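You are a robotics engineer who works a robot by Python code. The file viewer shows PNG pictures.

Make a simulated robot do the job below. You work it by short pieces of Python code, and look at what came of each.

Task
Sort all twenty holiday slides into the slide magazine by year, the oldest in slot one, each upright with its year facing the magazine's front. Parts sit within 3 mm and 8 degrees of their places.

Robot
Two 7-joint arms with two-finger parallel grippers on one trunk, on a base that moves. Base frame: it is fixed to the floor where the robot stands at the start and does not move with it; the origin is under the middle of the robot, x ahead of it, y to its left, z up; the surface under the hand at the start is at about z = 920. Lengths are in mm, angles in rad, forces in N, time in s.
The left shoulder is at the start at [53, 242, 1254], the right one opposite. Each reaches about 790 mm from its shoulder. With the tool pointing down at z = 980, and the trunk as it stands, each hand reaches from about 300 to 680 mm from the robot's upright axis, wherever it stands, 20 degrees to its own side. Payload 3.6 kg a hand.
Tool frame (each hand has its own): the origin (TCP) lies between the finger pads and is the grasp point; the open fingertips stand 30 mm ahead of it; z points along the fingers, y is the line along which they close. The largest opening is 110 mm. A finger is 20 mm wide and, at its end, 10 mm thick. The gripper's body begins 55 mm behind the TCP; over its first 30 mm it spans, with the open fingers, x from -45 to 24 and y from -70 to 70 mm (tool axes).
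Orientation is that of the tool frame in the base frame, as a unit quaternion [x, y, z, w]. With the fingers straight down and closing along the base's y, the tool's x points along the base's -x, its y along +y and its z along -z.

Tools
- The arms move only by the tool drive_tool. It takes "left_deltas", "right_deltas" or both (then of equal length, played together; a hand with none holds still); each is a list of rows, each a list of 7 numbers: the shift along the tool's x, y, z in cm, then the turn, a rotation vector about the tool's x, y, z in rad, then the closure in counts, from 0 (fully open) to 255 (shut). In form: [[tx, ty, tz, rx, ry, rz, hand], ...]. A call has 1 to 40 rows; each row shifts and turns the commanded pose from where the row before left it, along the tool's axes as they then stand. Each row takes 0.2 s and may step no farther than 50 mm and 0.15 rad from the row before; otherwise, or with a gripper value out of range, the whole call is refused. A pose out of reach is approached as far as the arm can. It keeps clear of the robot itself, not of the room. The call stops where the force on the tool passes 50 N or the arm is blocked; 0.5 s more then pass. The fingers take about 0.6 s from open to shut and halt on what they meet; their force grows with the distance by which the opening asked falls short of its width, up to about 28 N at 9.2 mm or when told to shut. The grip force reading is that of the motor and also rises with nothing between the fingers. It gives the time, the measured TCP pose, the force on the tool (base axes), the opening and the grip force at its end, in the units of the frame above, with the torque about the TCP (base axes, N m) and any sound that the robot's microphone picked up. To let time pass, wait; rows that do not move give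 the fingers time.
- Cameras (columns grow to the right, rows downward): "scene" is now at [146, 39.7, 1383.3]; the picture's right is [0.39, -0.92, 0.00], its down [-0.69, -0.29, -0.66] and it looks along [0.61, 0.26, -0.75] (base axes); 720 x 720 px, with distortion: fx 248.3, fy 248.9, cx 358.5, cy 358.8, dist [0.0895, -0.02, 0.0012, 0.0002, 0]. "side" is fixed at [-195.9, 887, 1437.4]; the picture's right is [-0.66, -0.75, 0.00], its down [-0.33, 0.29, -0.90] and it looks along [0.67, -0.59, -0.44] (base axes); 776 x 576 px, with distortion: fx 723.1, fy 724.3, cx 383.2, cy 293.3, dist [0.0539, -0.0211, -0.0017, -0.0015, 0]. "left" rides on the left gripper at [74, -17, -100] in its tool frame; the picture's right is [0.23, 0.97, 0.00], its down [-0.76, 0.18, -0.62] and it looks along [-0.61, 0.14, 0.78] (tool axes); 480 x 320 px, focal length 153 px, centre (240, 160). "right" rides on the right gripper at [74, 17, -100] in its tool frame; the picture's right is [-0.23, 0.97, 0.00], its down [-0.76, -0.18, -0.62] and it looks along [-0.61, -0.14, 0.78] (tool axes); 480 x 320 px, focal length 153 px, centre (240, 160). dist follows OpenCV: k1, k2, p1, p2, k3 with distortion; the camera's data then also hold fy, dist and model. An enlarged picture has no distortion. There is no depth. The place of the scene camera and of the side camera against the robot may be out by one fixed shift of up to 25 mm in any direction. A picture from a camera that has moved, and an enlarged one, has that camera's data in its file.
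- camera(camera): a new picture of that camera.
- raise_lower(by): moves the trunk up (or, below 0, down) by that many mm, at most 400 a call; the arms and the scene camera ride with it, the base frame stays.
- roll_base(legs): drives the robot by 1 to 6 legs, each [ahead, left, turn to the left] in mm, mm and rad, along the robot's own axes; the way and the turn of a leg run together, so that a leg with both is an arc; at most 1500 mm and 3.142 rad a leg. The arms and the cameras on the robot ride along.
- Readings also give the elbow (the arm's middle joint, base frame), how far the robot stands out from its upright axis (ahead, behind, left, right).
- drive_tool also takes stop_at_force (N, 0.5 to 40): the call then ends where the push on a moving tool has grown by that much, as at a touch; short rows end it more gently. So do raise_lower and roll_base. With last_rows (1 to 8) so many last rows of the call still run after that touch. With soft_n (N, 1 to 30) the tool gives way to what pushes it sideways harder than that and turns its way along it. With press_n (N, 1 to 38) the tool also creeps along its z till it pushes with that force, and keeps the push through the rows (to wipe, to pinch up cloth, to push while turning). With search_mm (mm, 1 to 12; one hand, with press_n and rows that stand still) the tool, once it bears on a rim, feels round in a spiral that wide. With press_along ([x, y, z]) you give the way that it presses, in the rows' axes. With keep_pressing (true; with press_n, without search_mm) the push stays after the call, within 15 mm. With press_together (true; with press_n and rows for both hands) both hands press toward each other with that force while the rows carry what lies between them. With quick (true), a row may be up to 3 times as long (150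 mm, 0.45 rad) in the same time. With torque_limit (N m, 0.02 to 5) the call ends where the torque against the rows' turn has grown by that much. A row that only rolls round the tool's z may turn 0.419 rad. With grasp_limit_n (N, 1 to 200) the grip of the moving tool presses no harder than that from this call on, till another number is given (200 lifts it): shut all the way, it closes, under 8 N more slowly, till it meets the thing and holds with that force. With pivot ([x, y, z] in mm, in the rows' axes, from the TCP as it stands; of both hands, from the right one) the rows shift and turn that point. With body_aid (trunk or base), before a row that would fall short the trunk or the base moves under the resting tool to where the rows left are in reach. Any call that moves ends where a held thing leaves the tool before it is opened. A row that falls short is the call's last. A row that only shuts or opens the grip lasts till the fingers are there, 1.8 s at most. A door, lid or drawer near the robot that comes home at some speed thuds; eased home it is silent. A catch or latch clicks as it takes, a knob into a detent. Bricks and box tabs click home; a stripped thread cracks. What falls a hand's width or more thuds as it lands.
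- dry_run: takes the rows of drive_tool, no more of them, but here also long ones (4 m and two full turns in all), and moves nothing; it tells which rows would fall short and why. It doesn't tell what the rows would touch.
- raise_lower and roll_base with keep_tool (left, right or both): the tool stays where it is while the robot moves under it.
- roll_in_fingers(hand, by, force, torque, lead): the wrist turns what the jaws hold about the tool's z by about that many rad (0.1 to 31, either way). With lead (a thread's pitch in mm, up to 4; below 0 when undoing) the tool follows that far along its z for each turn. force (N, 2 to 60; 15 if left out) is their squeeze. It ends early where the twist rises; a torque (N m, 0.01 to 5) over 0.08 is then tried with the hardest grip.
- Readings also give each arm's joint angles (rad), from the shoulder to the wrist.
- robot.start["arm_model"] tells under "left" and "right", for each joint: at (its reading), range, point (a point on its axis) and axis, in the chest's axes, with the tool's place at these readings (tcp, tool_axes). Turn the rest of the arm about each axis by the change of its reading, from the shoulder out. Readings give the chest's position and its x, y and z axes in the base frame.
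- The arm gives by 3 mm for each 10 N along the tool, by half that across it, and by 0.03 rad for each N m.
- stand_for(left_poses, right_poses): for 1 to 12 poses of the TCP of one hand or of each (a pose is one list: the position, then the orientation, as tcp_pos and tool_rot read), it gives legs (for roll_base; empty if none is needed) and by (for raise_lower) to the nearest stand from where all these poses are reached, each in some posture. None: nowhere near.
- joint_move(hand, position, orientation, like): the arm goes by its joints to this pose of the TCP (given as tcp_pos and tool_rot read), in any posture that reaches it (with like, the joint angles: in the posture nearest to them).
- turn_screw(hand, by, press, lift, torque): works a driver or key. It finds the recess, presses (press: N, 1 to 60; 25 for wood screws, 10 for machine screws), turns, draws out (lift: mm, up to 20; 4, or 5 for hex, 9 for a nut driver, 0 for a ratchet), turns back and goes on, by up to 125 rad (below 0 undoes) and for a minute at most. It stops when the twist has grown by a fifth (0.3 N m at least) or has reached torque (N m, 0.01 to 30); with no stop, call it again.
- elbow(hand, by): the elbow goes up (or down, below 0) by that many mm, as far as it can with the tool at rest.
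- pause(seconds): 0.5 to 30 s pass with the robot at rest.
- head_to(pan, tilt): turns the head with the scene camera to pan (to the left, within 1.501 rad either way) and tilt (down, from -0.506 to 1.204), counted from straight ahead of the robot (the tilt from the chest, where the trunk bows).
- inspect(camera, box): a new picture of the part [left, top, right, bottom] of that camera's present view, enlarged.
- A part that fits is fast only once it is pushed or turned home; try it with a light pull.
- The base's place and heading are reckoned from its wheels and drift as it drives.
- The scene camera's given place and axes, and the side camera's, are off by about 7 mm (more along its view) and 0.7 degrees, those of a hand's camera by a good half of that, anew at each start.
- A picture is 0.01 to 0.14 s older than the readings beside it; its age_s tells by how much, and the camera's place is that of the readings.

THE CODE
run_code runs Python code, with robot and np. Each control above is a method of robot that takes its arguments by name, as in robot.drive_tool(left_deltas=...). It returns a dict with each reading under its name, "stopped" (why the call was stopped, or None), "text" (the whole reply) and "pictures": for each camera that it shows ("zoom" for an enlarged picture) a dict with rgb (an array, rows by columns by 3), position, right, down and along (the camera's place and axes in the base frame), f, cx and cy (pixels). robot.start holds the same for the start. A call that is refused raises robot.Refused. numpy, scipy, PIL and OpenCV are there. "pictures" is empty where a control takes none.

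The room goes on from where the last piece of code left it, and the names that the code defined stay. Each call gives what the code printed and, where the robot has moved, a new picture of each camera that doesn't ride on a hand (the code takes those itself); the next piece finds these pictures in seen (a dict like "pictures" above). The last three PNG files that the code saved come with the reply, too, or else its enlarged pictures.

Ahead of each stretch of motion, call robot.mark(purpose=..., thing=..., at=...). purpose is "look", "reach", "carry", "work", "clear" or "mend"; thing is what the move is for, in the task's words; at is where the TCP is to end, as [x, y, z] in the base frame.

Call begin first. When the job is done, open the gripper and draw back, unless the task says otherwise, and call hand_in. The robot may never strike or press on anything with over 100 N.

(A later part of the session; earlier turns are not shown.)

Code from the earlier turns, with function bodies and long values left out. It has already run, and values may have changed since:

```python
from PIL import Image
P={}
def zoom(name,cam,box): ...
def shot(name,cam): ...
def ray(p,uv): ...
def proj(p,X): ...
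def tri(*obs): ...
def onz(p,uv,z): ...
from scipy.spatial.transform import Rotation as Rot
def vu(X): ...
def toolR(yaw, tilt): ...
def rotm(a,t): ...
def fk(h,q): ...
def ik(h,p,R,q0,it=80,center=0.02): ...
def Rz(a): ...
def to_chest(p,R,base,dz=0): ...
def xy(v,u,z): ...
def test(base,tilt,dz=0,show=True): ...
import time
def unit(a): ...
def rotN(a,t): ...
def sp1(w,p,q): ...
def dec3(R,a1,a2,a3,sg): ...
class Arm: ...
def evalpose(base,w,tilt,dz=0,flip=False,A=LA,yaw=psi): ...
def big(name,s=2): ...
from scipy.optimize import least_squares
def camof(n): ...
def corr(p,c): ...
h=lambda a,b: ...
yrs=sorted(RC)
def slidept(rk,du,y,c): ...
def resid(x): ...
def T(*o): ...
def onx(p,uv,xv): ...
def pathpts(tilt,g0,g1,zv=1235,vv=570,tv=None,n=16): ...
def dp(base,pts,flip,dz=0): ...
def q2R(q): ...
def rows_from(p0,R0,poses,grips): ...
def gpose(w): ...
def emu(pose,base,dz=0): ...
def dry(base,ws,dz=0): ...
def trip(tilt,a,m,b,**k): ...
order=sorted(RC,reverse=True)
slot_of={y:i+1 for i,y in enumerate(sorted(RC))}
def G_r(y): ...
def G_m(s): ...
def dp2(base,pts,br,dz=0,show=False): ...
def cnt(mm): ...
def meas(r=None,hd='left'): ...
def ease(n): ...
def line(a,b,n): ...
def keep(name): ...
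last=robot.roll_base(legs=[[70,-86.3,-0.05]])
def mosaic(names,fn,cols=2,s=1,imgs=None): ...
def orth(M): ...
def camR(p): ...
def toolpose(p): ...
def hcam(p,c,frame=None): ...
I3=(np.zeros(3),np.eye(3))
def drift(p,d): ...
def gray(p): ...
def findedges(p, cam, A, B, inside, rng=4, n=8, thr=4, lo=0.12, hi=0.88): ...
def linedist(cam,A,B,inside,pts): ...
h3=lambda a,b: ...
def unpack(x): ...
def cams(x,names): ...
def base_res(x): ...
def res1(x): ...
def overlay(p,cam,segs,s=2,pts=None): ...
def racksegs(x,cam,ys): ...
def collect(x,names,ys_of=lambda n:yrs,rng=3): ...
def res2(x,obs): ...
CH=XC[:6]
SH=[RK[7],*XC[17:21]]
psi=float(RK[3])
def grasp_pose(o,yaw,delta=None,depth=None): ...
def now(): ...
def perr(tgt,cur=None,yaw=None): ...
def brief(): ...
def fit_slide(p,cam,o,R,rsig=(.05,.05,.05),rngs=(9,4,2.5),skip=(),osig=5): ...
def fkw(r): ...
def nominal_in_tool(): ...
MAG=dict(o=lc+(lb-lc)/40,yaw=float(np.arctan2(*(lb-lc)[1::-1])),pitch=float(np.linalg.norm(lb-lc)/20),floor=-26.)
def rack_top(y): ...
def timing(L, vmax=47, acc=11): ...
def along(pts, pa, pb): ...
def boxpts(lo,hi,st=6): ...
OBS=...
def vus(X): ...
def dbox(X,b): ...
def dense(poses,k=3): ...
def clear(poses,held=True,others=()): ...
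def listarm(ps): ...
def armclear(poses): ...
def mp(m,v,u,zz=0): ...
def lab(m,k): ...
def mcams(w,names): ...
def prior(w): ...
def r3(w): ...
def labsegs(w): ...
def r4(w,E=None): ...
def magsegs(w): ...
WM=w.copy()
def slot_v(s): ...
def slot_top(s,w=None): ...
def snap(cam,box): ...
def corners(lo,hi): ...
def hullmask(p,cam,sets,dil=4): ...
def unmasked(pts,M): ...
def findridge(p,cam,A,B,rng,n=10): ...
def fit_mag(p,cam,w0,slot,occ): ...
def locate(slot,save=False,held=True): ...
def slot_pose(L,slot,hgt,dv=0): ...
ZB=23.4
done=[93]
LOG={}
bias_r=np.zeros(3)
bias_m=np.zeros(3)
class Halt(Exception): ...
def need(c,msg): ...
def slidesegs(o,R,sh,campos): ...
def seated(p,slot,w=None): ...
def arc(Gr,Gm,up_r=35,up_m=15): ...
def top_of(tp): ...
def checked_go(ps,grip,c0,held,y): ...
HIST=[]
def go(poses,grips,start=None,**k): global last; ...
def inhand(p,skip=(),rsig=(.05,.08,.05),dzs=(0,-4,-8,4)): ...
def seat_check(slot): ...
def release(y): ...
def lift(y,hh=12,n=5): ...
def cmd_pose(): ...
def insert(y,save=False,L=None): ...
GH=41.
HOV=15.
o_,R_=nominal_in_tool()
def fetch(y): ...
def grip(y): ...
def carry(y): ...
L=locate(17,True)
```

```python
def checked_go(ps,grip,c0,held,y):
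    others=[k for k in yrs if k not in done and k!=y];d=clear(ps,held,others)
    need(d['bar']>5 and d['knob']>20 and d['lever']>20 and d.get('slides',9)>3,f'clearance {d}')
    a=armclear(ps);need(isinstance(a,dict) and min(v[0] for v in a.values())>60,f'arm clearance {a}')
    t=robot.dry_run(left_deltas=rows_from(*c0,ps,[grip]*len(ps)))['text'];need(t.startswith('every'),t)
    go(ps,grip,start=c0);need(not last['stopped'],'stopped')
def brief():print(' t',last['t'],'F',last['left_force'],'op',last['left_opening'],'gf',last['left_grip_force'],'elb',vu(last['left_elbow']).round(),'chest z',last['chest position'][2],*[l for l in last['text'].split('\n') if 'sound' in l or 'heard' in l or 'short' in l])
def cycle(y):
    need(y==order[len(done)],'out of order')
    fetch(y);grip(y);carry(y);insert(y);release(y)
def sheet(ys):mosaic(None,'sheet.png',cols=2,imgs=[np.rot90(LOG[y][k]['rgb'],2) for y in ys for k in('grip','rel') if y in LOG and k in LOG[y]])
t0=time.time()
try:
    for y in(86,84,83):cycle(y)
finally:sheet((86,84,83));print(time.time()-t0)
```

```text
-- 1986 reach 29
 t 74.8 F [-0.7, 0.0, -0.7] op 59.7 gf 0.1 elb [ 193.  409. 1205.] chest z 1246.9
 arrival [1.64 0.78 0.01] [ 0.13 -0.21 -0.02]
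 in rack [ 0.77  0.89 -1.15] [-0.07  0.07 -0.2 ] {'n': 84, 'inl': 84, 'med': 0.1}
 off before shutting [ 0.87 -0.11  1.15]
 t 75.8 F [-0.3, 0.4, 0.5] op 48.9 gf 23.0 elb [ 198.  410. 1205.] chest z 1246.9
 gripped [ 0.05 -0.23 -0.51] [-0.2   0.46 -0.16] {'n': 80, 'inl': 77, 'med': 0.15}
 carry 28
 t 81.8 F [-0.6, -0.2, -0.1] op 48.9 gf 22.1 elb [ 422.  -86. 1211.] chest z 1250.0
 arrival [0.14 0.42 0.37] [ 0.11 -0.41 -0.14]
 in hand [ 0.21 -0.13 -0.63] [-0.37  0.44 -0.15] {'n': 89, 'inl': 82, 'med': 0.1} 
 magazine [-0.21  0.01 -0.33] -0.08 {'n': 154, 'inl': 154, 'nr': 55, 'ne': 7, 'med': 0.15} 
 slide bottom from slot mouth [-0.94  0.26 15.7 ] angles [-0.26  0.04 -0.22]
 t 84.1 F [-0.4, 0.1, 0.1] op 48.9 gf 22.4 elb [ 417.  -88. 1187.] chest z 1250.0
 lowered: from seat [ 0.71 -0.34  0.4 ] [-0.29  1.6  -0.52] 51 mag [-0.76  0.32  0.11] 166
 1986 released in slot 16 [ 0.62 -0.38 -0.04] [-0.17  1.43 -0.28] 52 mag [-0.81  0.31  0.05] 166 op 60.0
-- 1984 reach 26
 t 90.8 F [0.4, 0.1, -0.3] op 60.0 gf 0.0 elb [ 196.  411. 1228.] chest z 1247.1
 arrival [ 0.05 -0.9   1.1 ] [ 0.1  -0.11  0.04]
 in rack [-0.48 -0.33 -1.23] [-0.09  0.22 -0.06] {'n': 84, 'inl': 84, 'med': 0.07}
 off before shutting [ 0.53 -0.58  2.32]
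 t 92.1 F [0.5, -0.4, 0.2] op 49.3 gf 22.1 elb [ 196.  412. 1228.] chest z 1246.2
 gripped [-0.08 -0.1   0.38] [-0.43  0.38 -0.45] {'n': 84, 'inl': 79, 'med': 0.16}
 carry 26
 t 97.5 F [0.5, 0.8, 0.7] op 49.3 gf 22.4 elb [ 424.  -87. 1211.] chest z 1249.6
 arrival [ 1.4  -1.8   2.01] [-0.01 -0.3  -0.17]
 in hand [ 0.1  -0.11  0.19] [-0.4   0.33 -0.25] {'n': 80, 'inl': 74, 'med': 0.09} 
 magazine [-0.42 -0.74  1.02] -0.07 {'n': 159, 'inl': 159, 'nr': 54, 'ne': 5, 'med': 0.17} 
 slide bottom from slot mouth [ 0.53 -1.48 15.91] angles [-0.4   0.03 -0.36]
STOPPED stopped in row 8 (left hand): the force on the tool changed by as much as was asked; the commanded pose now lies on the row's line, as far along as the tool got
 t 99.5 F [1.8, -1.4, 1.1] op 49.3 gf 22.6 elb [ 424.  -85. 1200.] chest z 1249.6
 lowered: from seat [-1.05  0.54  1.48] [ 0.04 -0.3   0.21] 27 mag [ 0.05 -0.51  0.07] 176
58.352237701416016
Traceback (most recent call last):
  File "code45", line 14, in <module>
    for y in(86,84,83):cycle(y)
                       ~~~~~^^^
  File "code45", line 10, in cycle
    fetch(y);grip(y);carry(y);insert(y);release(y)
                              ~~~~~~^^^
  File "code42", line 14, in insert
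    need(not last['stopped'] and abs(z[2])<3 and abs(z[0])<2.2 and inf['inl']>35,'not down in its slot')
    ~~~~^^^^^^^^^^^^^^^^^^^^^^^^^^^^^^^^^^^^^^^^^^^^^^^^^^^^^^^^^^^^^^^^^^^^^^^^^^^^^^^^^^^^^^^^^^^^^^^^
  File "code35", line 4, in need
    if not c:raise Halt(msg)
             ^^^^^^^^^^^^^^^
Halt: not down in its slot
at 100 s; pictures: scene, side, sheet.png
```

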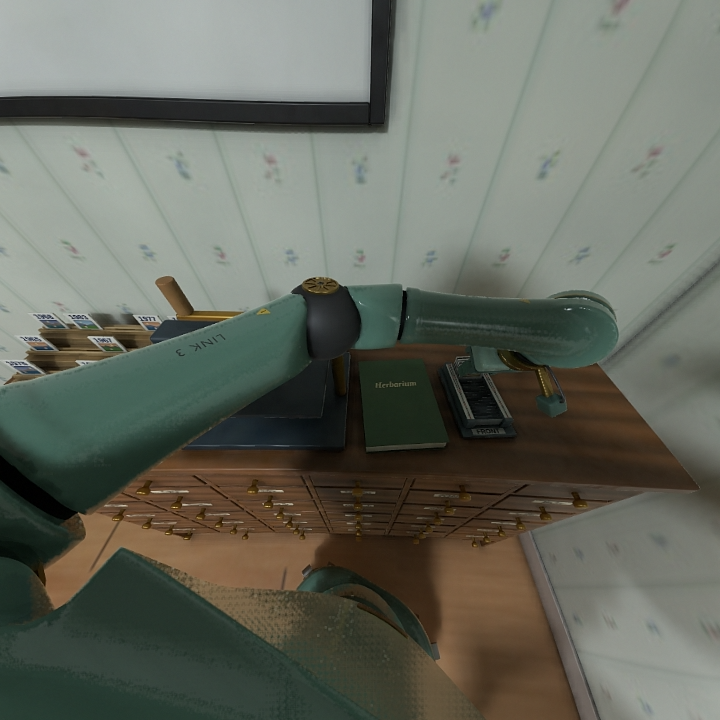

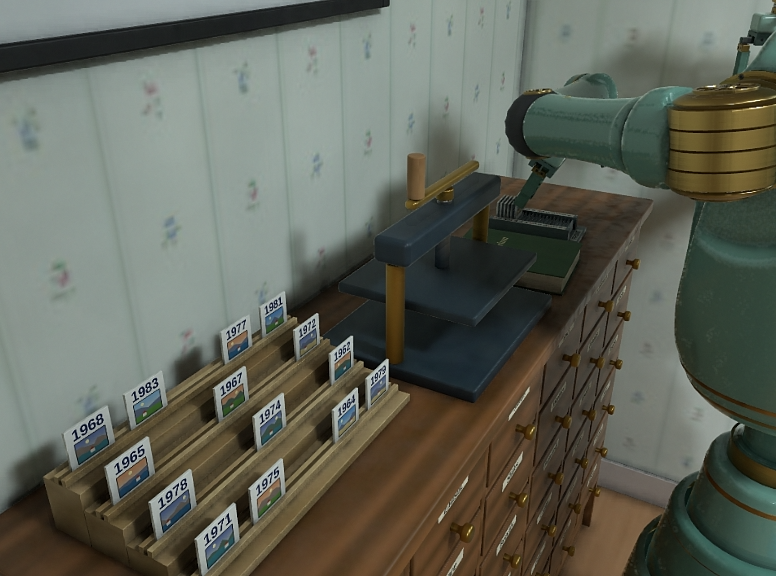

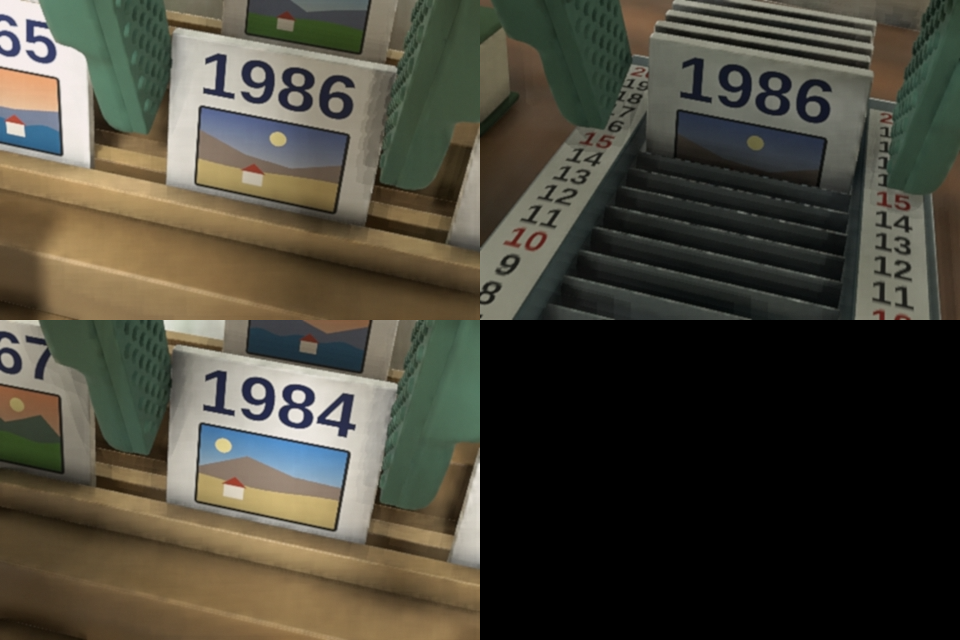

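```python
H0=len(HIST)
p1=snap('left',[190,95,300,168]);z,inf,sg=inhand(p1,skip=(7,));print('in hand',z[:3],z[3:]*57.3,inf)
zz,inf2,zm,infm,p,w=seat_check(15);tp=toolpose(p1);o_,R_=nominal_in_tool();ot=o_+R_@z[:3];Rt=R_@Rot.from_rotvec(z[3:]).as_matrix()
print('top from seat',Rz(w[3]).T@(tp[0]+tp[1]@ot-slot_top(15,w)),Rot.from_matrix(Rz(w[3]).T@tp[1]@Rt).as_rotvec()*57.3,zm,infm)
print(Rz(w[3]).T@last['left_force'],last['left_ft_torque'])
Image.fromarray(np.rot90(overlay(p1,hcam(p1,CH,I3),sg,2),2)).save('ov.png');zoom('sd_m','side',[480,170,570,237])
```

```text
in hand [ 0.62 -0.04  0.43] [-0.58  1.5  -0.55] {'n': 76, 'inl': 53, 'med': 0.16}
top from seat [-0.32  0.66 17.31] [-0.23  1.24 -0.24] [ 0.05 -0.51  0.07 -0.  ] {'n': 176, 'inl': 176, 'nr': 60, 'ne': 0, 'med': 0.15}
[ 1.1 -2.   1.1] [-0.08, -0.04, -0.02]
at 100 s; pictures: ov.png, sd_m.png
```

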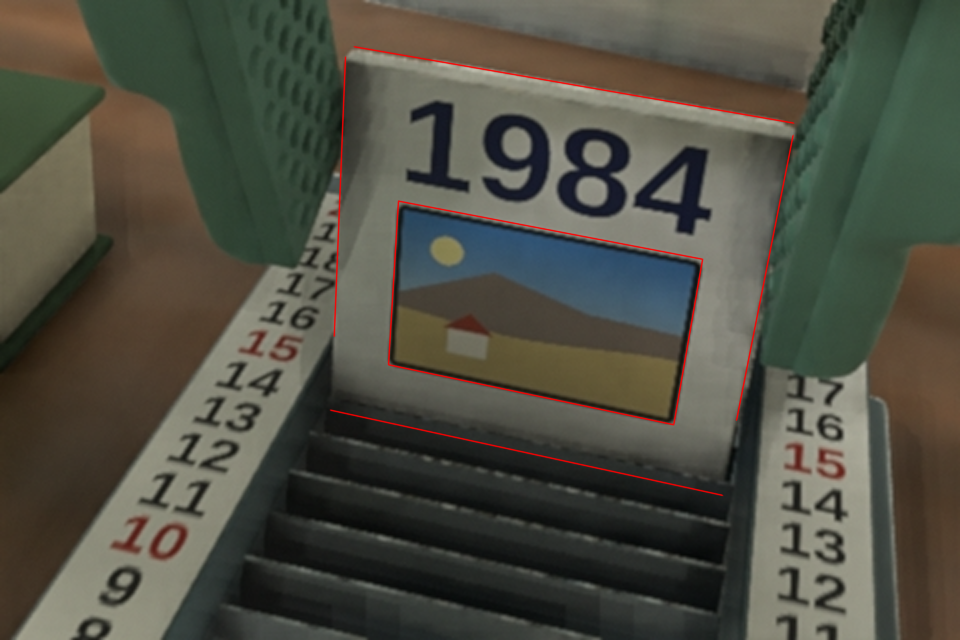

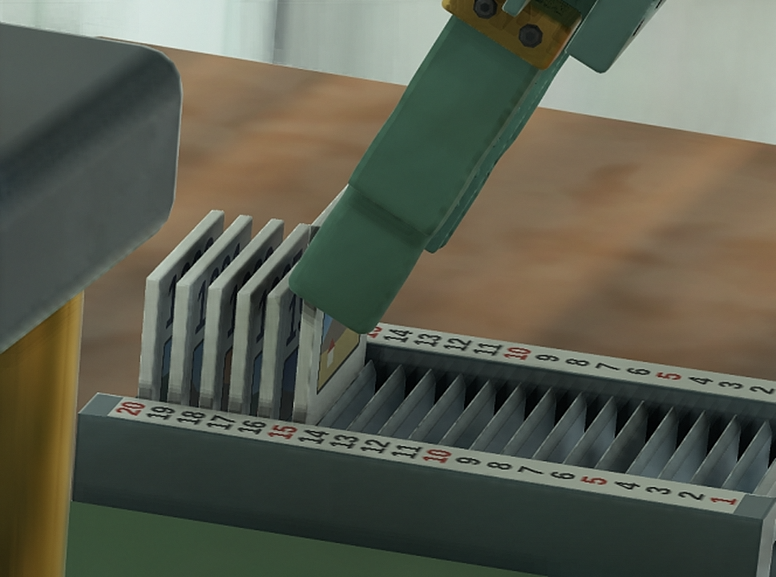

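```python
a=now();M=Rz(WM[3]);ps=[(a[0]+M@[.9*k,-1.0*k,-16.7*f],a[1]) for k,f in zip([.7,1,1,1,1,1],[.03,.18,.42,.68,.9,1])]
robot.mark(purpose='carry',thing='slide 1984',at=list(map(float,ps[-1][0])))
go(ps,cnt(GH),start=a,stop_at_force=5);brief()
z,inf,zm,infm,p,w=seat_check(15);LOG[84]['in']=p;print(' lowered: from seat',z[:3],z[3:]*57.3,inf['inl'],'mag',zm[:3],infm['inl'])
need(not last['stopped'] and abs(z[2])<3 and abs(z[0])<2.2 and inf['inl']>35,'not down in its slot')
release(84);sheet([84])
```

```text
t 101.1 F [-0.6, -0.6, 1.0] op 49.3 gf 22.4 elb [ 417.  -91. 1189.] chest z 1249.6
 lowered: from seat [0.69 0.3  0.33] [ 0.02  1.44 -0.08] 49 mag [-0.68 -0.58  0.51] 178
 1984 released in slot 15 [ 1.06  0.27 -0.11] [-0.1   1.89  0.2 ] 45 mag [-0.67 -0.4   0.63] 179 op 59.9
at 102 s; pictures: scene, side, sheet.png
```

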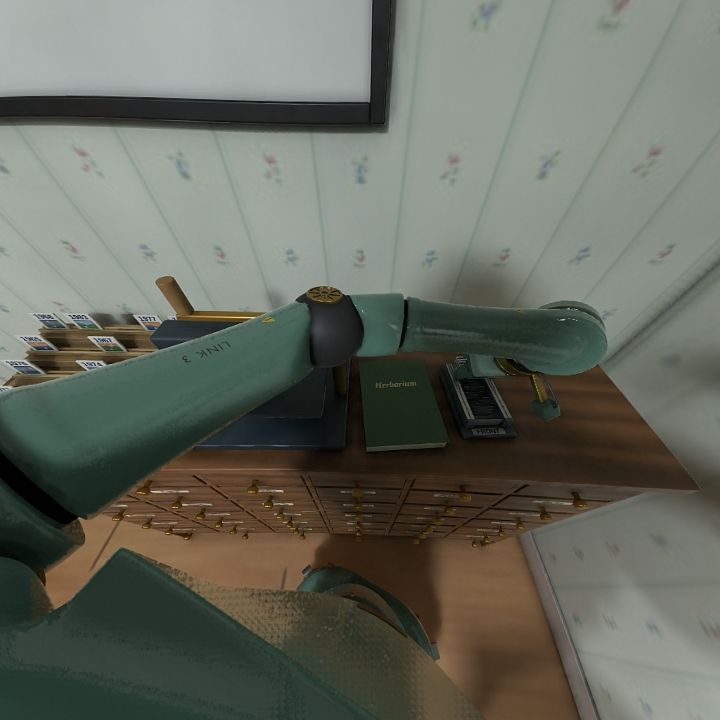

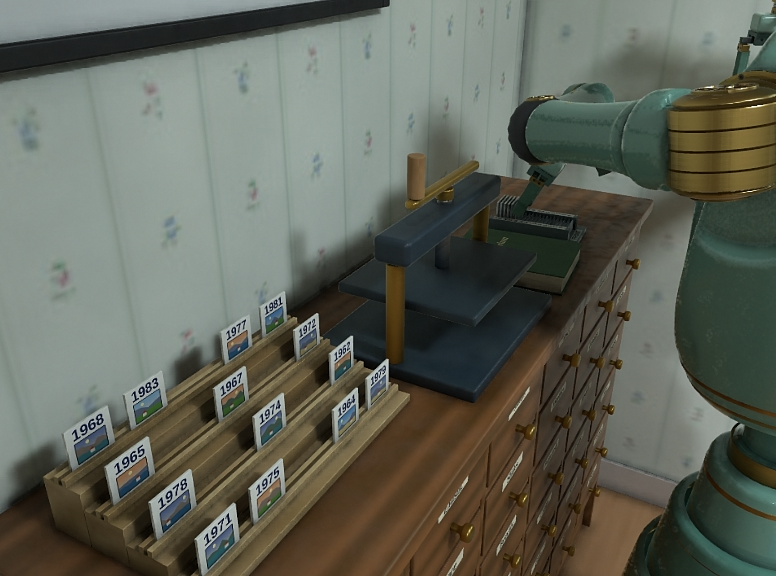

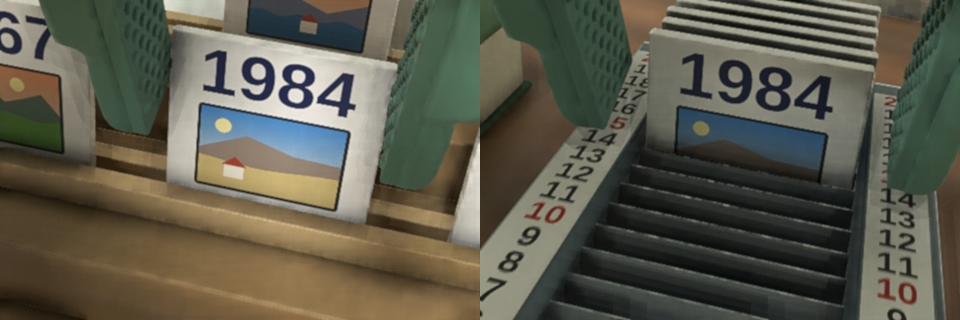

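```python
def vis_pose(tp,w):
    Rw=Rz(WM[3]-w[3]);return Rw@(tp[0]-w[:3])+WM[:3],Rw@tp[1]
def occ_for(tp,slot):return [corners((-10,s*24,-55),(10,s*48,30))@tp[1].T+tp[0] for s in(1,-1)]+[corners((slot_v(slot)-2.5,-25.5,-3),(slot_v(20)+3,25.5,45))@Rz(WM[3]).T+WM[:3]]
Hs=HIST[:H0-1];p=np.zeros(3);R=np.eye(3);rel=[]
for H in Hs:
    for r in H['rows']:p=p+R@np.array(r[:3])*10;R=R@Rot.from_rotvec(r[3:6]).as_matrix()
    rel.append((p,R))
p0,R0=Hs[0]['start']
def f(z):
    Rq=Rot.from_rotvec(z[3:]).as_matrix()@R0
    return np.concatenate([np.r_[(p0+z[:3]+Rq@p-(H['end'][0]+H['rd'][0])/2)/.7,Rot.from_matrix(Rq@R@H['end'][1].T).as_rotvec()/.003] for (p,R),H in zip(rel,Hs)])
z=least_squares(f,np.zeros(6),x_scale=[1,1,1,.002,.002,.002]).x;Rq=Rot.from_rotvec(z[3:]).as_matrix()@R0
CM=[(p0+z[:3]+Rq@p,Rq@R) for p,R in rel]
def match(tp):
    d=[np.linalg.norm(H['end'][0]-tp[0]) for H in Hs];i=int(np.argmin(d));return i if d[i]<.05 else None
o_,R_=nominal_in_tool();foot=o_+R_@[0,0,-50]
for y in(91,89,87,86,84):
    for k in('L','in','rel'):
        if k not in LOG[y]:continue
        if k=='L':tp,w=LOG[y]['L']['tp'],LOG[y]['L']['w']
        else:
            pp=LOG[y][k];tp=toolpose(pp);w,_,_=fit_mag(pp,hcam(pp,CH),WM,slot_of[y],occ_for(tp,slot_of[y]))
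        i=match(tp)
        if i is None:continue
        v=vis_pose(tp,w);c=CM[i];print(y,k,i,'foot seen - commanded',Rz(WM[3]).T@(v[0]+v[1]@foot-c[0]-c[1]@foot),perr(c,v,WM[3])[1])
for y in(89,87,86,84):
    pp=LOG[y]['grip'];tp=toolpose(pp);i=match(tp);o=rack_top(y)
    print(y,i,'rack: slide seen - model (by command)',Rz(psi).T@(CM[i][0]+CM[i][1]@(nominal_in_tool()[0] if y!=89 else -grasp_pose(np.zeros(3),0,3.3,8)[1].T@grasp_pose(np.zeros(3),0,3.3,8)[0])-o)+inhand(pp,skip=(7,))[0][:3]*(y!=89))
```

```text
91 L 0 foot seen - commanded [ 0.82 -0.07 -0.22] [ 0.18 -0.09 -0.05]
91 rel 3 foot seen - commanded [0.89 0.44 0.35] [0.15 0.21 0.02]
89 L 7 foot seen - commanded [ 0.66  0.19 -0.08] [ 0.05 -0.25 -0.03]
89 in 8 foot seen - commanded [ 1.16  0.21 -0.53] [0.22 0.02 0.09]
89 rel 9 foot seen - commanded [ 0.55  0.3  -0.58] [0.23 0.07 0.09]
87 L 12 foot seen - commanded [0.76 1.19 0.65] [-0.01  0.03 -0.04]
87 in 13 foot seen - commanded [1.04 0.47 0.93] [ 0.07  0.16 -0.06]
87 rel 14 foot seen - commanded [ 1.21 -0.07  0.47] [ 0.12 -0.05 -0.02]
86 L 17 foot seen - commanded [0.72 0.62 0.67] [ 0.1  -0.37 -0.07]
86 in 18 foot seen - commanded [1.45 0.2  0.25] [ 0.06 -0.07  0.05]
86 rel 19 foot seen - commanded [ 1.72 -0.2   0.78] [ 0.07 -0.07  0.03]
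84 L 22 foot seen - commanded [ 2.09 -1.05  0.98] [-0.01 -0.3  -0.1 ]
89 5 rack: slide seen - model (by command) [-0.89  0.5  -1.09]
87 11 rack: slide seen - model (by command) [ 0.14 -0.33 -0.33]
86 16 rack: slide seen - model (by command) [-0.78 -0.24 -1.38]
84 21 rack: slide seen - model (by command) [-0.67  0.32 -1.76]
at 102 s; pictures: none, as the robot has not moved
```

```python
VIS={}
def cmd_all():
    Hs=HIST[H0:];p=np.zeros(3);R=np.eye(3);rel=[]
    for H in Hs:
        for r in H['rows']:p=p+R@np.array(r[:3])*10;R=R@Rot.from_rotvec(r[3:6]).as_matrix()
        rel.append((p,R))
    p0,R0=Hs[0]['start'];use=list(zip(rel,Hs))[-30:]
    def f(z):
        Rq=Rot.from_rotvec(z[3:]).as_matrix()@R0
        return np.concatenate([np.r_[(p0+z[:3]+Rq@p-(H['end'][0]+H['rd'][0])/2)/.7,Rot.from_matrix(Rq@R@H['end'][1].T).as_rotvec()/.003] for (p,R),H in use])
    z=least_squares(f,np.zeros(6),x_scale=[1,1,1,.002,.002,.002]).x;Rq=Rot.from_rotvec(z[3:]).as_matrix()@R0
    return {H0+i:(p0+z[:3]+Rq@p,Rq@R) for i,(p,R) in enumerate(rel)}
def cmd_pose():
    c=cmd_all()[len(HIST)-1];e=perr(c);need(np.abs(e[0]).max()<4 and np.abs(e[1]).max()<1,f'commanded pose lost {e}');return c
def truncate(H,dz):
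    # cut the stopped call's rows where the commanded descent reached dz
    R=H['start'][1];zs=0;out=[]
    for r in H['rows']:
        d=(R@np.array(r[:3])*10)[2]
        if zs+d<dz:k=(dz-zs)/d;out.append([*(np.array(r[:6])*k),r[6]]);break
        out.append(r);zs+=d;R=R@Rot.from_rotvec(r[3:6]).as_matrix()
    H['rows']=out
truncate(HIST[H0-1],(17.2-ZB)-15.91+0.3);H0=0;Hs=HIST
for y in(89,87,86,84):
    for k in('L','in','rel'):
        if k=='L':tp,w=LOG[y]['L']['tp'],LOG[y]['L']['w']
        else:
            pp=LOG[y][k];tp=toolpose(pp);w,_,_=fit_mag(pp,hcam(pp,CH),WM,slot_of[y],occ_for(tp,slot_of[y]))
        VIS[match(tp)]=(k,vis_pose(tp,w))
def foot_err(C,i):
    o_,R_=nominal_in_tool();foot=o_+R_@[0,0,-50];v=VIS[i][1];c=C[i];return Rz(WM[3]).T@(v[0]+v[1]@foot-c[0]-c[1]@foot)
def mag_bias(C):
    ks=sorted(VIS)[-12:];E=np.array([foot_err(C,i)+([.4,0,0] if VIS[i][0]=='L' else 0) for i in ks]);wt=np.array([(.6 if VIS[i][0]=='L' else 1) for i in ks])*.82**np.arange(len(ks))[::-1]
    return wt@E/wt.sum()
C=cmd_all()
for i in sorted(VIS):print(i,VIS[i][0],foot_err(C,i))
print(mag_bias(C))
bias_r=np.array([.55,0,1.1])
def carry(y):
    s=slot_of[y];c0=cmd_pose();o_,R_=nominal_in_tool();z=LOG[y]['zg'];Rt=R_@Rot.from_rotvec(z[3:]*[1,.5,1]).as_matrix()
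    hv=slot_pose(dict(w=WM,ot=o_+R_@z[:3],Rt=Rt),s,HOV,-.8);hv=(hv[0]-Rz(WM[3])@mag_bias(cmd_all()),hv[1])
    ps=along(arc(top_of(c0),top_of(hv),up_r=35),c0,hv)
    robot.mark(purpose='carry',thing=f'slide 19{y}',at=list(map(float,grasp_pose(slot_top(s),WM[3])[0])))
    checked_go(ps,cnt(GH),c0,True,y);brief()
def insert(y,save=False,L=None):
    s=slot_of[y];L=L or locate(s,save);LOG[y]['L']=L
    need(L['inf']['inl']>62 and L['infm']['inl']>40 and L['infm']['inl']>.8*L['infm']['n'],'poor view')
    need(np.abs(L['zm'][:3]).max()<3 and abs(L['zm'][3])<.012,'magazine moved?')
    need(np.abs(L['z'][3:]).max()<.06,'slide turned in the fingers')
    need(np.abs(L['b'][:2]).max()<5 and L['b'][2]>2.5,'hover off')
    C=cmd_all();i=len(HIST)-1;old=mag_bias(C);VIS[i]=('L',vis_pose(L['tp'],L['w']));e=foot_err(C,i)+[.4,0,0]
    need(np.abs(e-old).max()<3,f'offset jumped {e} {old}')
    bias=.65*old+.35*e;a=C[i];h0=L['b'][2];h1=-ZB+.7
    t1=slot_pose(dict(L,w=WM),s,h1,-.1);t1=(t1[0]-Rz(WM[3])@bias,t1[1]);d=t1[0]-a[0];rv=Rot.from_matrix(a[1].T@t1[1]).as_rotvec();ps=[]
    n=int(np.ceil(-d[2]/4.9))+2;v=np.ones(n);v[0]=.35;v[1]=.75;v[-2]=.7;v[-1]=.25
    for f,k in zip(np.cumsum(v)/v.sum(),[.35,.75]+[1]*n):
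        ps.append((a[0]+d*[k,k,f],a[1]@Rot.from_rotvec(rv*k).as_matrix()))
    print(' offset now',e,'before',old)
    go(ps,cnt(GH),start=a,stop_at_force=5);brief()
    z,inf,zm,infm,p,w=seat_check(s);LOG[y]['in']=p
    print(' lowered: from seat',z[:3],z[3:]*57.3,inf['inl'],'mag',zm[:3],infm['inl'])
    need(not last['stopped'] and abs(z[2])<3 and abs(z[0])<2.2 and inf['inl']>35,'not down in its slot')
    VIS[len(HIST)-1]=('in',vis_pose(toolpose(p),w))
def release(y):
    s=slot_of[y];c0=now();robot.mark(purpose='clear',thing=f'slide 19{y}',at=list(map(float,c0[0])))
    go([c0]*2,cnt(60),start=c0);z,inf,zm,infm,p,w=seat_check(s);LOG[y]['rel']=p;LOG[y]['zs']=z
    print(f' 19{y} released in slot {s}',z[:3],z[3:]*57.3,inf['inl'],'mag',zm[:3],infm['inl'],'op',last['left_opening']);done.append(y)
    need(abs(z[2])<2 and abs(z[0])<2.5 and inf['inl']>35 and last['left_opening']>58,'not seated')
    VIS[len(HIST)-1]=('rel',vis_pose(toolpose(p),w))
try:
    cycle(83);fetch(81)
finally:sheet((83,))
zoom('sc_p','scene',[20,230,220,430]);zoom('sd_p','side',[230,170,470,350])
```

```text
7 L [ 0.55  0.23 -0.19]
8 in [ 1.05  0.25 -0.64]
9 rel [ 0.44  0.34 -0.69]
12 L [0.66 1.22 0.54]
13 in [0.92 0.51 0.82]
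14 rel [ 1.1  -0.03  0.36]
17 L [0.62 0.65 0.57]
18 in [1.34 0.24 0.14]
19 rel [ 1.61 -0.16  0.68]
22 L [ 1.99 -1.01  0.88]
24 in [1.7  0.29 0.15]
25 rel [ 1.99 -0.22  0.55]
[1.57 0.04 0.39]
-- 1983 reach 28
 t 108.0 F [-0.4, -0.5, -0.5] op 59.9 gf 0.1 elb [ 242.  404. 1238.] chest z 1246.9
 arrival [ 3.01 -0.15 -2.4 ] [ 0.22 -0.28 -0.21]
 in rack [ 1.27  0.91 -1.87] [-0.14  0.17 -0.16] {'n': 84, 'inl': 79, 'med': 0.09}
 off before shutting [ 1.19 -1.06 -1.62]
 t 109.5 F [0.2, 0.4, -0.4] op 49.0 gf 22.2 elb [ 247.  402. 1239.] chest z 1246.9
 gripped [ 0.91 -0.35 -0.34] [ 0.54 -0.12 -0.45] {'n': 81, 'inl': 75, 'med': 0.1}
 t 115.4 F [-0.1, -0.1, -0.1] op 49.0 gf 22.4 elb [ 422.  -86. 1210.] chest z 1249.7
 in hand [ 1.16 -0.15 -0.47] [ 0.18  0.1  -0.71] {'n': 89, 'inl': 82, 'med': 0.11} 
 magazine [-0.37 -1.06 -0.65] -0.07 {'n': 182, 'inl': 182, 'nr': 61, 'ne': 0, 'med': 0.19} 
 slide bottom from slot mouth [-1.48 -0.8  14.86] angles [-0.27 -0.32 -0.42]
 offset now [ 1.19 -0.57  0.41] before [1.57 0.11 0.43]
 t 117.6 F [-1.3, -0.2, 0.2] op 49.0 gf 22.8 elb [ 420.  -84. 1184.] chest z 1249.6
 lowered: from seat [ 0.11 -0.05  0.75] [-0.26  0.63 -0.13] 50 mag [-0.36 -1.61 -0.39] 195
 1983 released in slot 14 [ 0.48 -0.02  0.07] [-0.14  1.14  0.1 ] 52 mag [-0.83 -1.04 -0.23] 195 op 60.1
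-- 1981 reach 25
 t 123.9 F [0.6, 0.3, -0.1] op 60.1 gf 0.1 elb [ 267.  399. 1251.] chest z 1250.2
 arrival [-0.05  0.26  1.36] [ 0.   -0.19 -0.34]
at 124 s; pictures: scene, side, sheet.png, sc_p.png, sd_p.png
```

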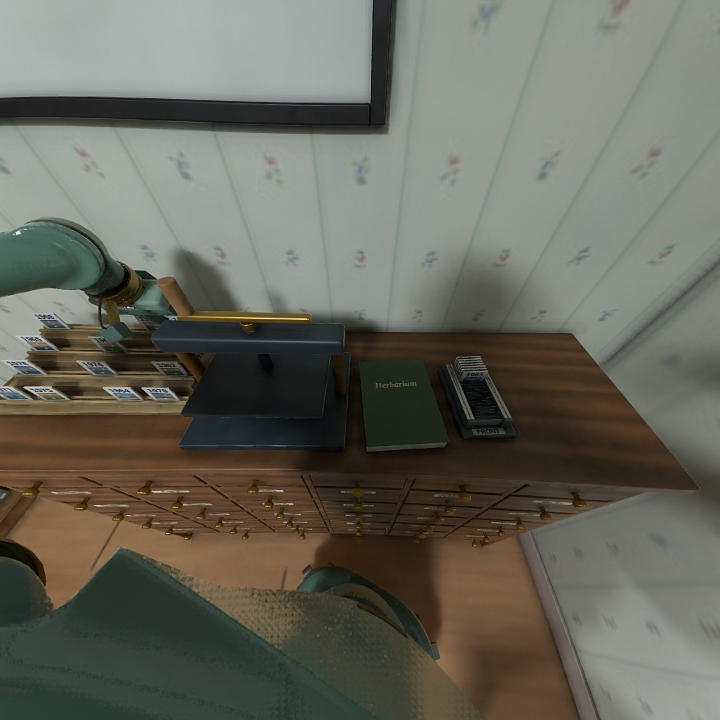

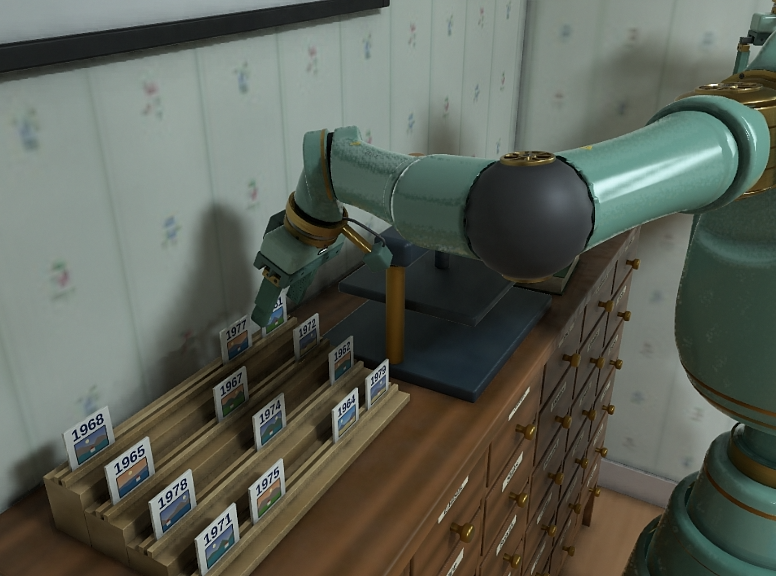

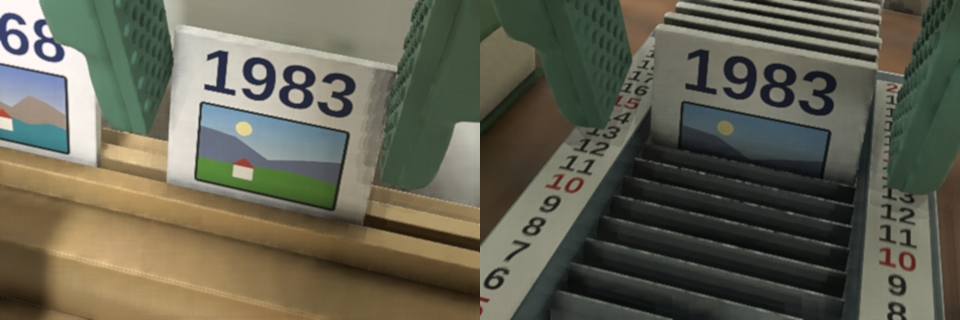

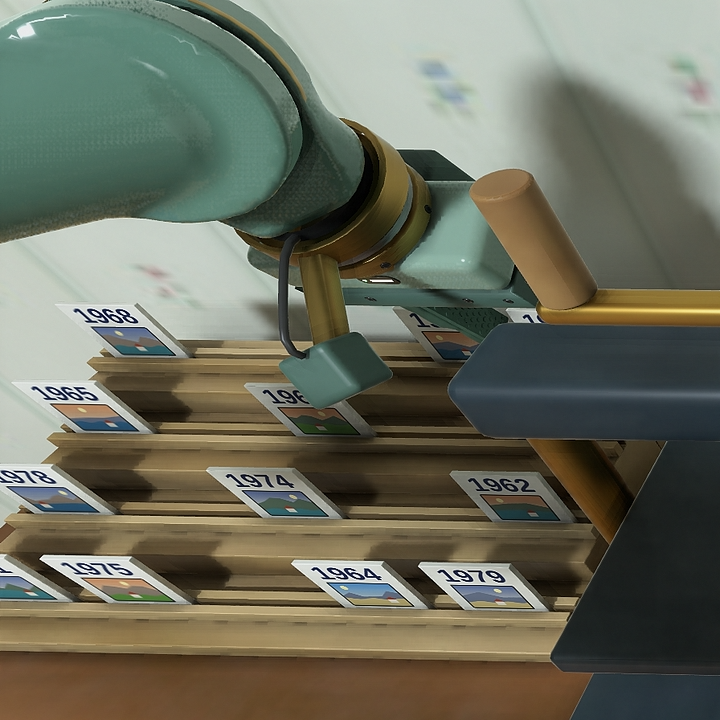

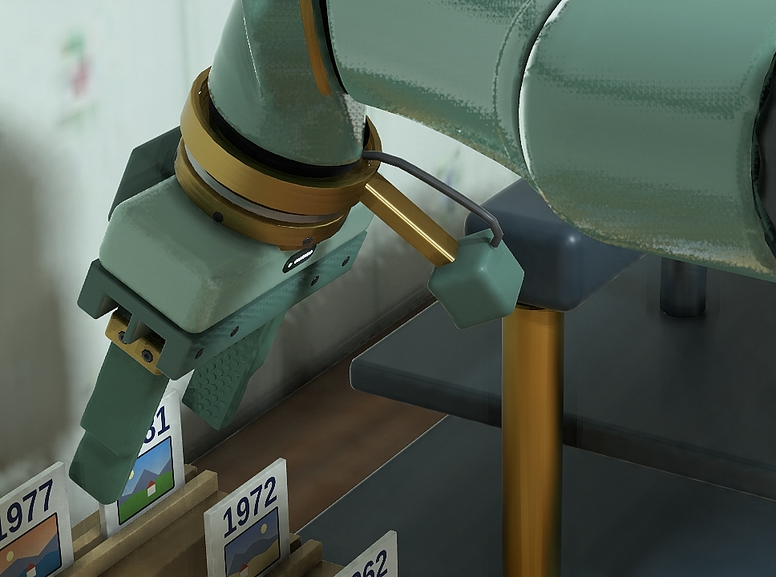

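```python
pf=robot.camera(camera='left')['pictures']['left'];cm=hcam(pf,CH)
def boxsegs(b):
    c=corners(*b);return [(xy(*c[i]),xy(*c[j])) for i in range(8) for j in range(i+1,8) if (c[i]!=c[j]).sum()==1]
def clipseg(sg,cm):
    out=[]
    for A,B in sg:
        da,db=(A-cm['position'])@cm['along'],(B-cm['position'])@cm['along']
        if max(da,db)<8:continue
        if da<8:A=A+(B-A)*(8-da)/(db-da)
        elif db<8:B=B+(A-B)*(8-db)/(da-db)
        out.append((A,B))
    return out
Image.fromarray(overlay(pf,cm,clipseg(boxsegs(OBS['bar'])+boxsegs(OBS['platen'])+boxsegs(OBS['press']),cm),2)).save('ov.png')
sdc=corr(P['sd_p'],w_side:=WM[13:19]);scc=corr(P['sc_p'],WM[7:13])
Image.fromarray(overlay(P['sc_p'],scc,boxsegs(OBS['bar'])+[s for y in(79,62) for s in slidesegs(rack_top(y),Rz(psi),SH,scc['position'])],1)).save('ov2.png')
try:
    grip(81);carry(81);insert(81);release(81)
finally:sheet((81,))
```

```text
in rack [-0.22  0.3  -1.44] [-0.22  0.13 -0.33] {'n': 84, 'inl': 83, 'med': 0.08}
 off before shutting [-0.39 -0.04  1.7 ]
 t 125.1 F [0.2, 0.1, 1.0] op 49.2 gf 22.3 elb [ 269.  395. 1248.] chest z 1250.2
 gripped [ 0.18 -0.25  0.2 ] [-0.03  0.49 -0.26] {'n': 84, 'inl': 80, 'med': 0.12}
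 t 130.6 F [0.3, 0.4, 0.2] op 49.2 gf 21.9 elb [ 426.  -88. 1210.] chest z 1247.0
 in hand [ 0.09 -0.11  0.18] [-0.32  0.31 -0.45] {'n': 92, 'inl': 84, 'med': 0.11} 
 magazine [-1.15  0.05  0.69] -0.02 {'n': 188, 'inl': 188, 'nr': 57, 'ne': 0, 'med': 0.18} 
 slide bottom from slot mouth [-1.66 -0.24 14.19] angles [-0.09  0.15 -0.1 ]
 offset now [ 1.28 -0.15 -0.58] before [ 1.59 -0.03  0.21]
 t 132.9 F [-0.3, -0.5, 0.2] op 49.2 gf 22.4 elb [ 418.  -89. 1190.] chest z 1247.0
 lowered: from seat [0.33 0.27 1.26] [ 0.    0.75 -0.09] 51 mag [-0.09 -0.67  1.06] 200
 1981 released in slot 13 [ 0.97  0.18 -0.18] [-0.03  2.12  0.02] 50 mag [ 0.04 -0.9   0.71] 200 op 60.1
at 134 s; pictures: scene, side, ov.png, ov2.png, sheet.png
```

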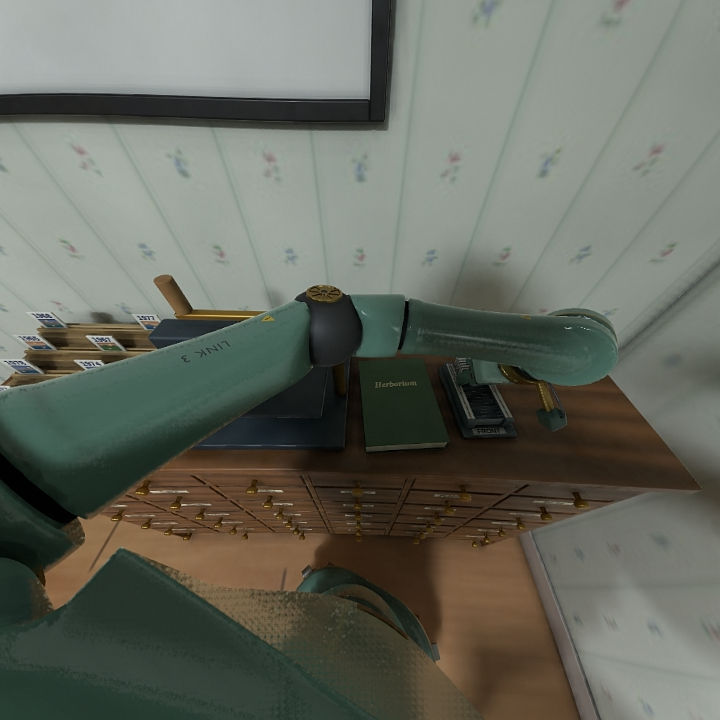

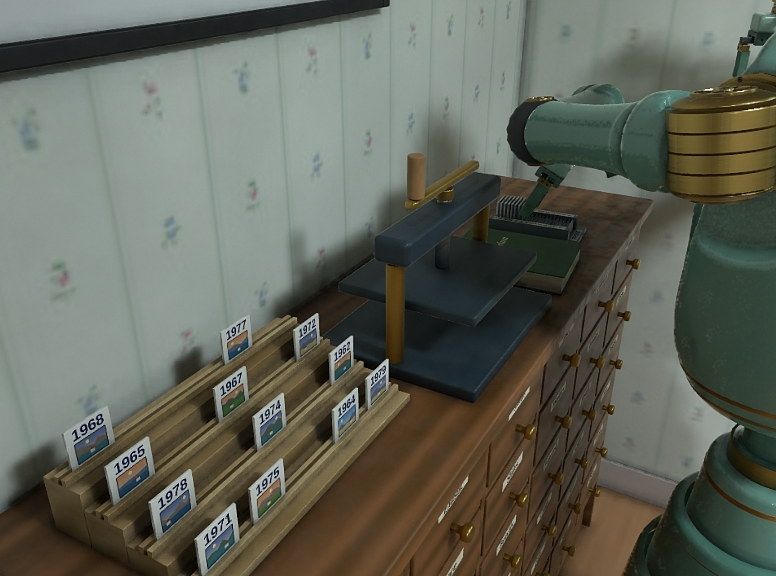

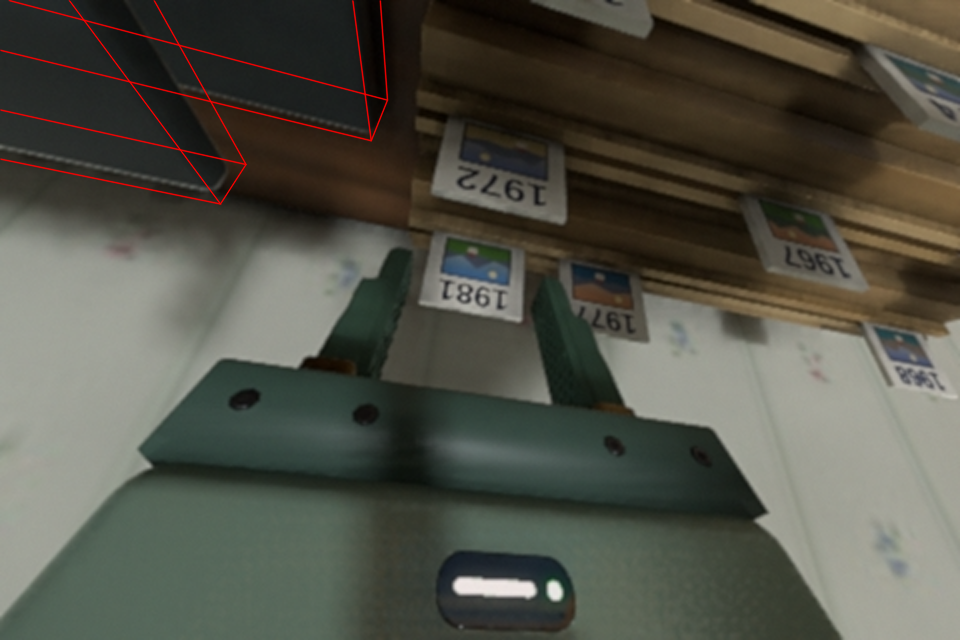

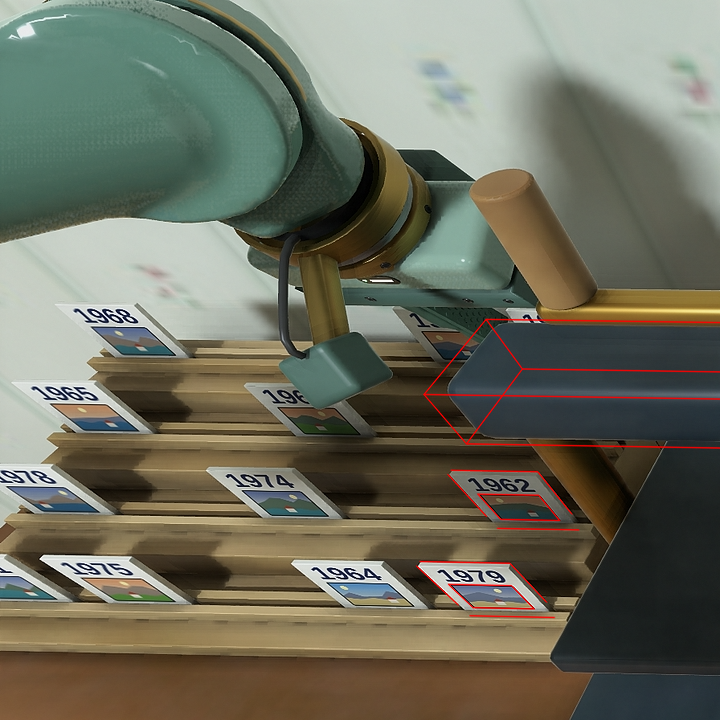

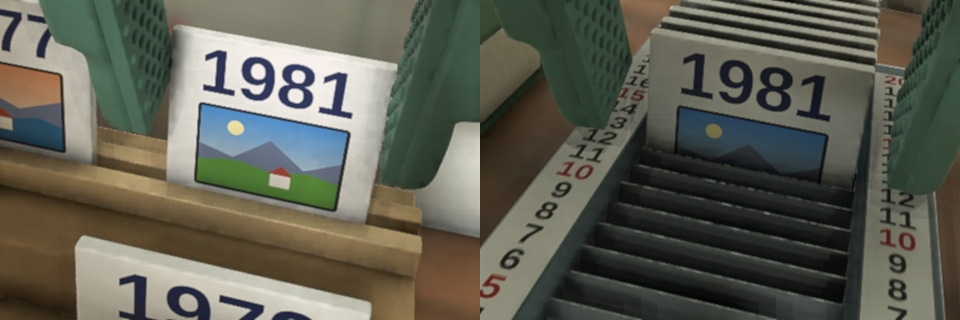

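```python
ys=(79,78,77)
try:
    for y in ys:cycle(y)
finally:sheet(ys)
```

```text
-- 1979 reach 27
 t 139.5 F [-0.1, -1.0, 0.2] op 60.1 gf 0.1 elb [ 116.  388. 1140.] chest z 1249.3
 arrival [ 1.77  1.39 -0.51] [ 0.28 -0.22  0.27]
 in rack [-0.76  0.38 -0.53] [-0.09  0.26 -0.08] {'n': 84, 'inl': 84, 'med': 0.11}
 off before shutting [ 1.99  1.   -1.09]
 t 140.6 F [-0.4, 0.0, 0.5] op 48.8 gf 22.6 elb [ 111.  390. 1144.] chest z 1249.3
 gripped [ 0.67 -0.19 -0.64] [-0.01  0.3  -0.09] {'n': 83, 'inl': 79, 'med': 0.14}
 t 146.4 F [-0.1, 1.1, 0.1] op 48.8 gf 22.5 elb [ 426.  -87. 1213.] chest z 1250.5
 in hand [ 0.8  -0.12 -0.7 ] [-0.13  0.41 -0.18] {'n': 91, 'inl': 84, 'med': 0.14} 
 magazine [-0.92 -0.47  0.76] -0.06 {'n': 194, 'inl': 194, 'nr': 55, 'ne': 0, 'med': 0.21} 
 slide bottom from slot mouth [-0.04  0.7  14.58] angles [-0.08  0.25 -0.06]
 offset now [ 2.72  0.58 -0.36] before [ 1.47 -0.16 -0.  ]
 t 148.7 F [-0.1, -1.1, -0.3] op 48.8 gf 22.0 elb [ 420.  -89. 1191.] chest z 1250.5
 lowered: from seat [0.17 0.42 0.95] [0.02 1.22 0.12] 50 mag [-0.79 -1.39  0.08] 210
 1979 released in slot 12 [0.49 0.47 0.14] [0.03 1.15 0.02] 56 mag [-1.59  0.13 -0.02] 212 op 60.1
-- 1978 reach 30
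 t 155.8 F [0.2, 0.6, -0.8] op 60.1 gf 0.1 elb [ 175.  396. 1153.] chest z 1250.4
 arrival [-0.74 -0.09  0.27] [0.09 0.09 0.26]
 in rack [-0.31 -0.21  0.05] [-0.15 -0.03 -0.19] {'n': 84, 'inl': 82, 'med': 0.16}
 off before shutting [-0.98  0.12 -0.89]
 t 156.9 F [-0.1, -0.4, 1.1] op 49.0 gf 22.5 elb [ 177.  396. 1153.] chest z 1250.4
 gripped [-0.16 -0.25 -0.15] [-0.2   0.1   0.08] {'n': 82, 'inl': 79, 'med': 0.18}
 t 163.2 F [-0.4, -0.5, -0.9] op 49.0 gf 22.4 elb [ 427.  -87. 1224.] chest z 1246.4
 in hand [ 0.21 -0.15 -0.27] [-0.33  0.33  0.05] {'n': 91, 'inl': 85, 'med': 0.13} 
 magazine [-0.83 -0.32  0.05] -0.04 {'n': 210, 'inl': 208, 'nr': 59, 'ne': 6, 'med': 0.19} 
 slide bottom from slot mouth [-1.84  0.4  15.12] angles [-0.22  0.18 -0.13]
 offset now [0.96 0.53 0.21] before [ 1.71  0.13 -0.04]
 t 165.6 F [0.1, -1.2, -0.3] op 49.0 gf 22.7 elb [ 421.  -90. 1200.] chest z 1246.4
 lowered: from seat [0.06 0.67 0.73] [-0.31  0.82 -0.31] 53 mag [-0.25  0.25  0.42] 207
 1978 released in slot 11 [ 0.73  0.49 -0.09] [-0.07  1.5   0.01] 55 mag [-0.34  0.28  0.46] 209 op 60.1
-- 1977 reach 26
 t 171.9 F [-0.6, 1.1, 0.3] op 60.1 gf 0.2 elb [ 245.  404. 1242.] chest z 1243.2
 arrival [ 3.09  0.33 -0.08] [ 0.15  0.01 -0.1 ]
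 in rack [ 1.78  0.06 -1.52] [-0.17  0.05 -0.15] {'n': 81, 'inl': 79, 'med': 0.08}
 off before shutting [0.76 0.27 0.34]
 t 173.0 F [0.0, 0.3, 0.1] op 48.7 gf 22.5 elb [ 242.  402. 1240.] chest z 1243.2
 gripped [ 0.08 -0.15  0.09] [-0.38  0.09 -0.66] {'n': 82, 'inl': 76, 'med': 0.11}
 t 178.5 F [0.0, -0.4, -0.4] op 48.7 gf 22.3 elb [ 423.  -94. 1226.] chest z 1240.4
 in hand [ 0.24 -0.1   0.02] [-0.46  0.34 -0.63] {'n': 93, 'inl': 82, 'med': 0.13} 
 magazine [ 0.39 -0.27  0.5 ] -0.09 {'n': 209, 'inl': 209, 'nr': 56, 'ne': 6, 'med': 0.19} 
 slide bottom from slot mouth [-1.55 -0.26 16.18] angles [0.09 0.25 0.08]
 offset now [1.21 0.11 1.15] before [ 1.45  0.36 -0.1 ]
 t 181.3 F [0.4, -1.7, 0.8] op 48.7 gf 22.7 elb [ 420.  -94. 1206.] chest z 1240.4
 lowered: from seat [0.58 0.51 0.87] [-0.05  1.   -0.07] 51 mag [-0.8  -0.2   1.11] 192
 1977 released in slot 10 [0.76 0.6  0.02] [-0.26  1.23 -0.32] 50 mag [-1.14 -1.37  0.01] 192 op 60.1
at 182 s; pictures: scene, side, sheet.png
```

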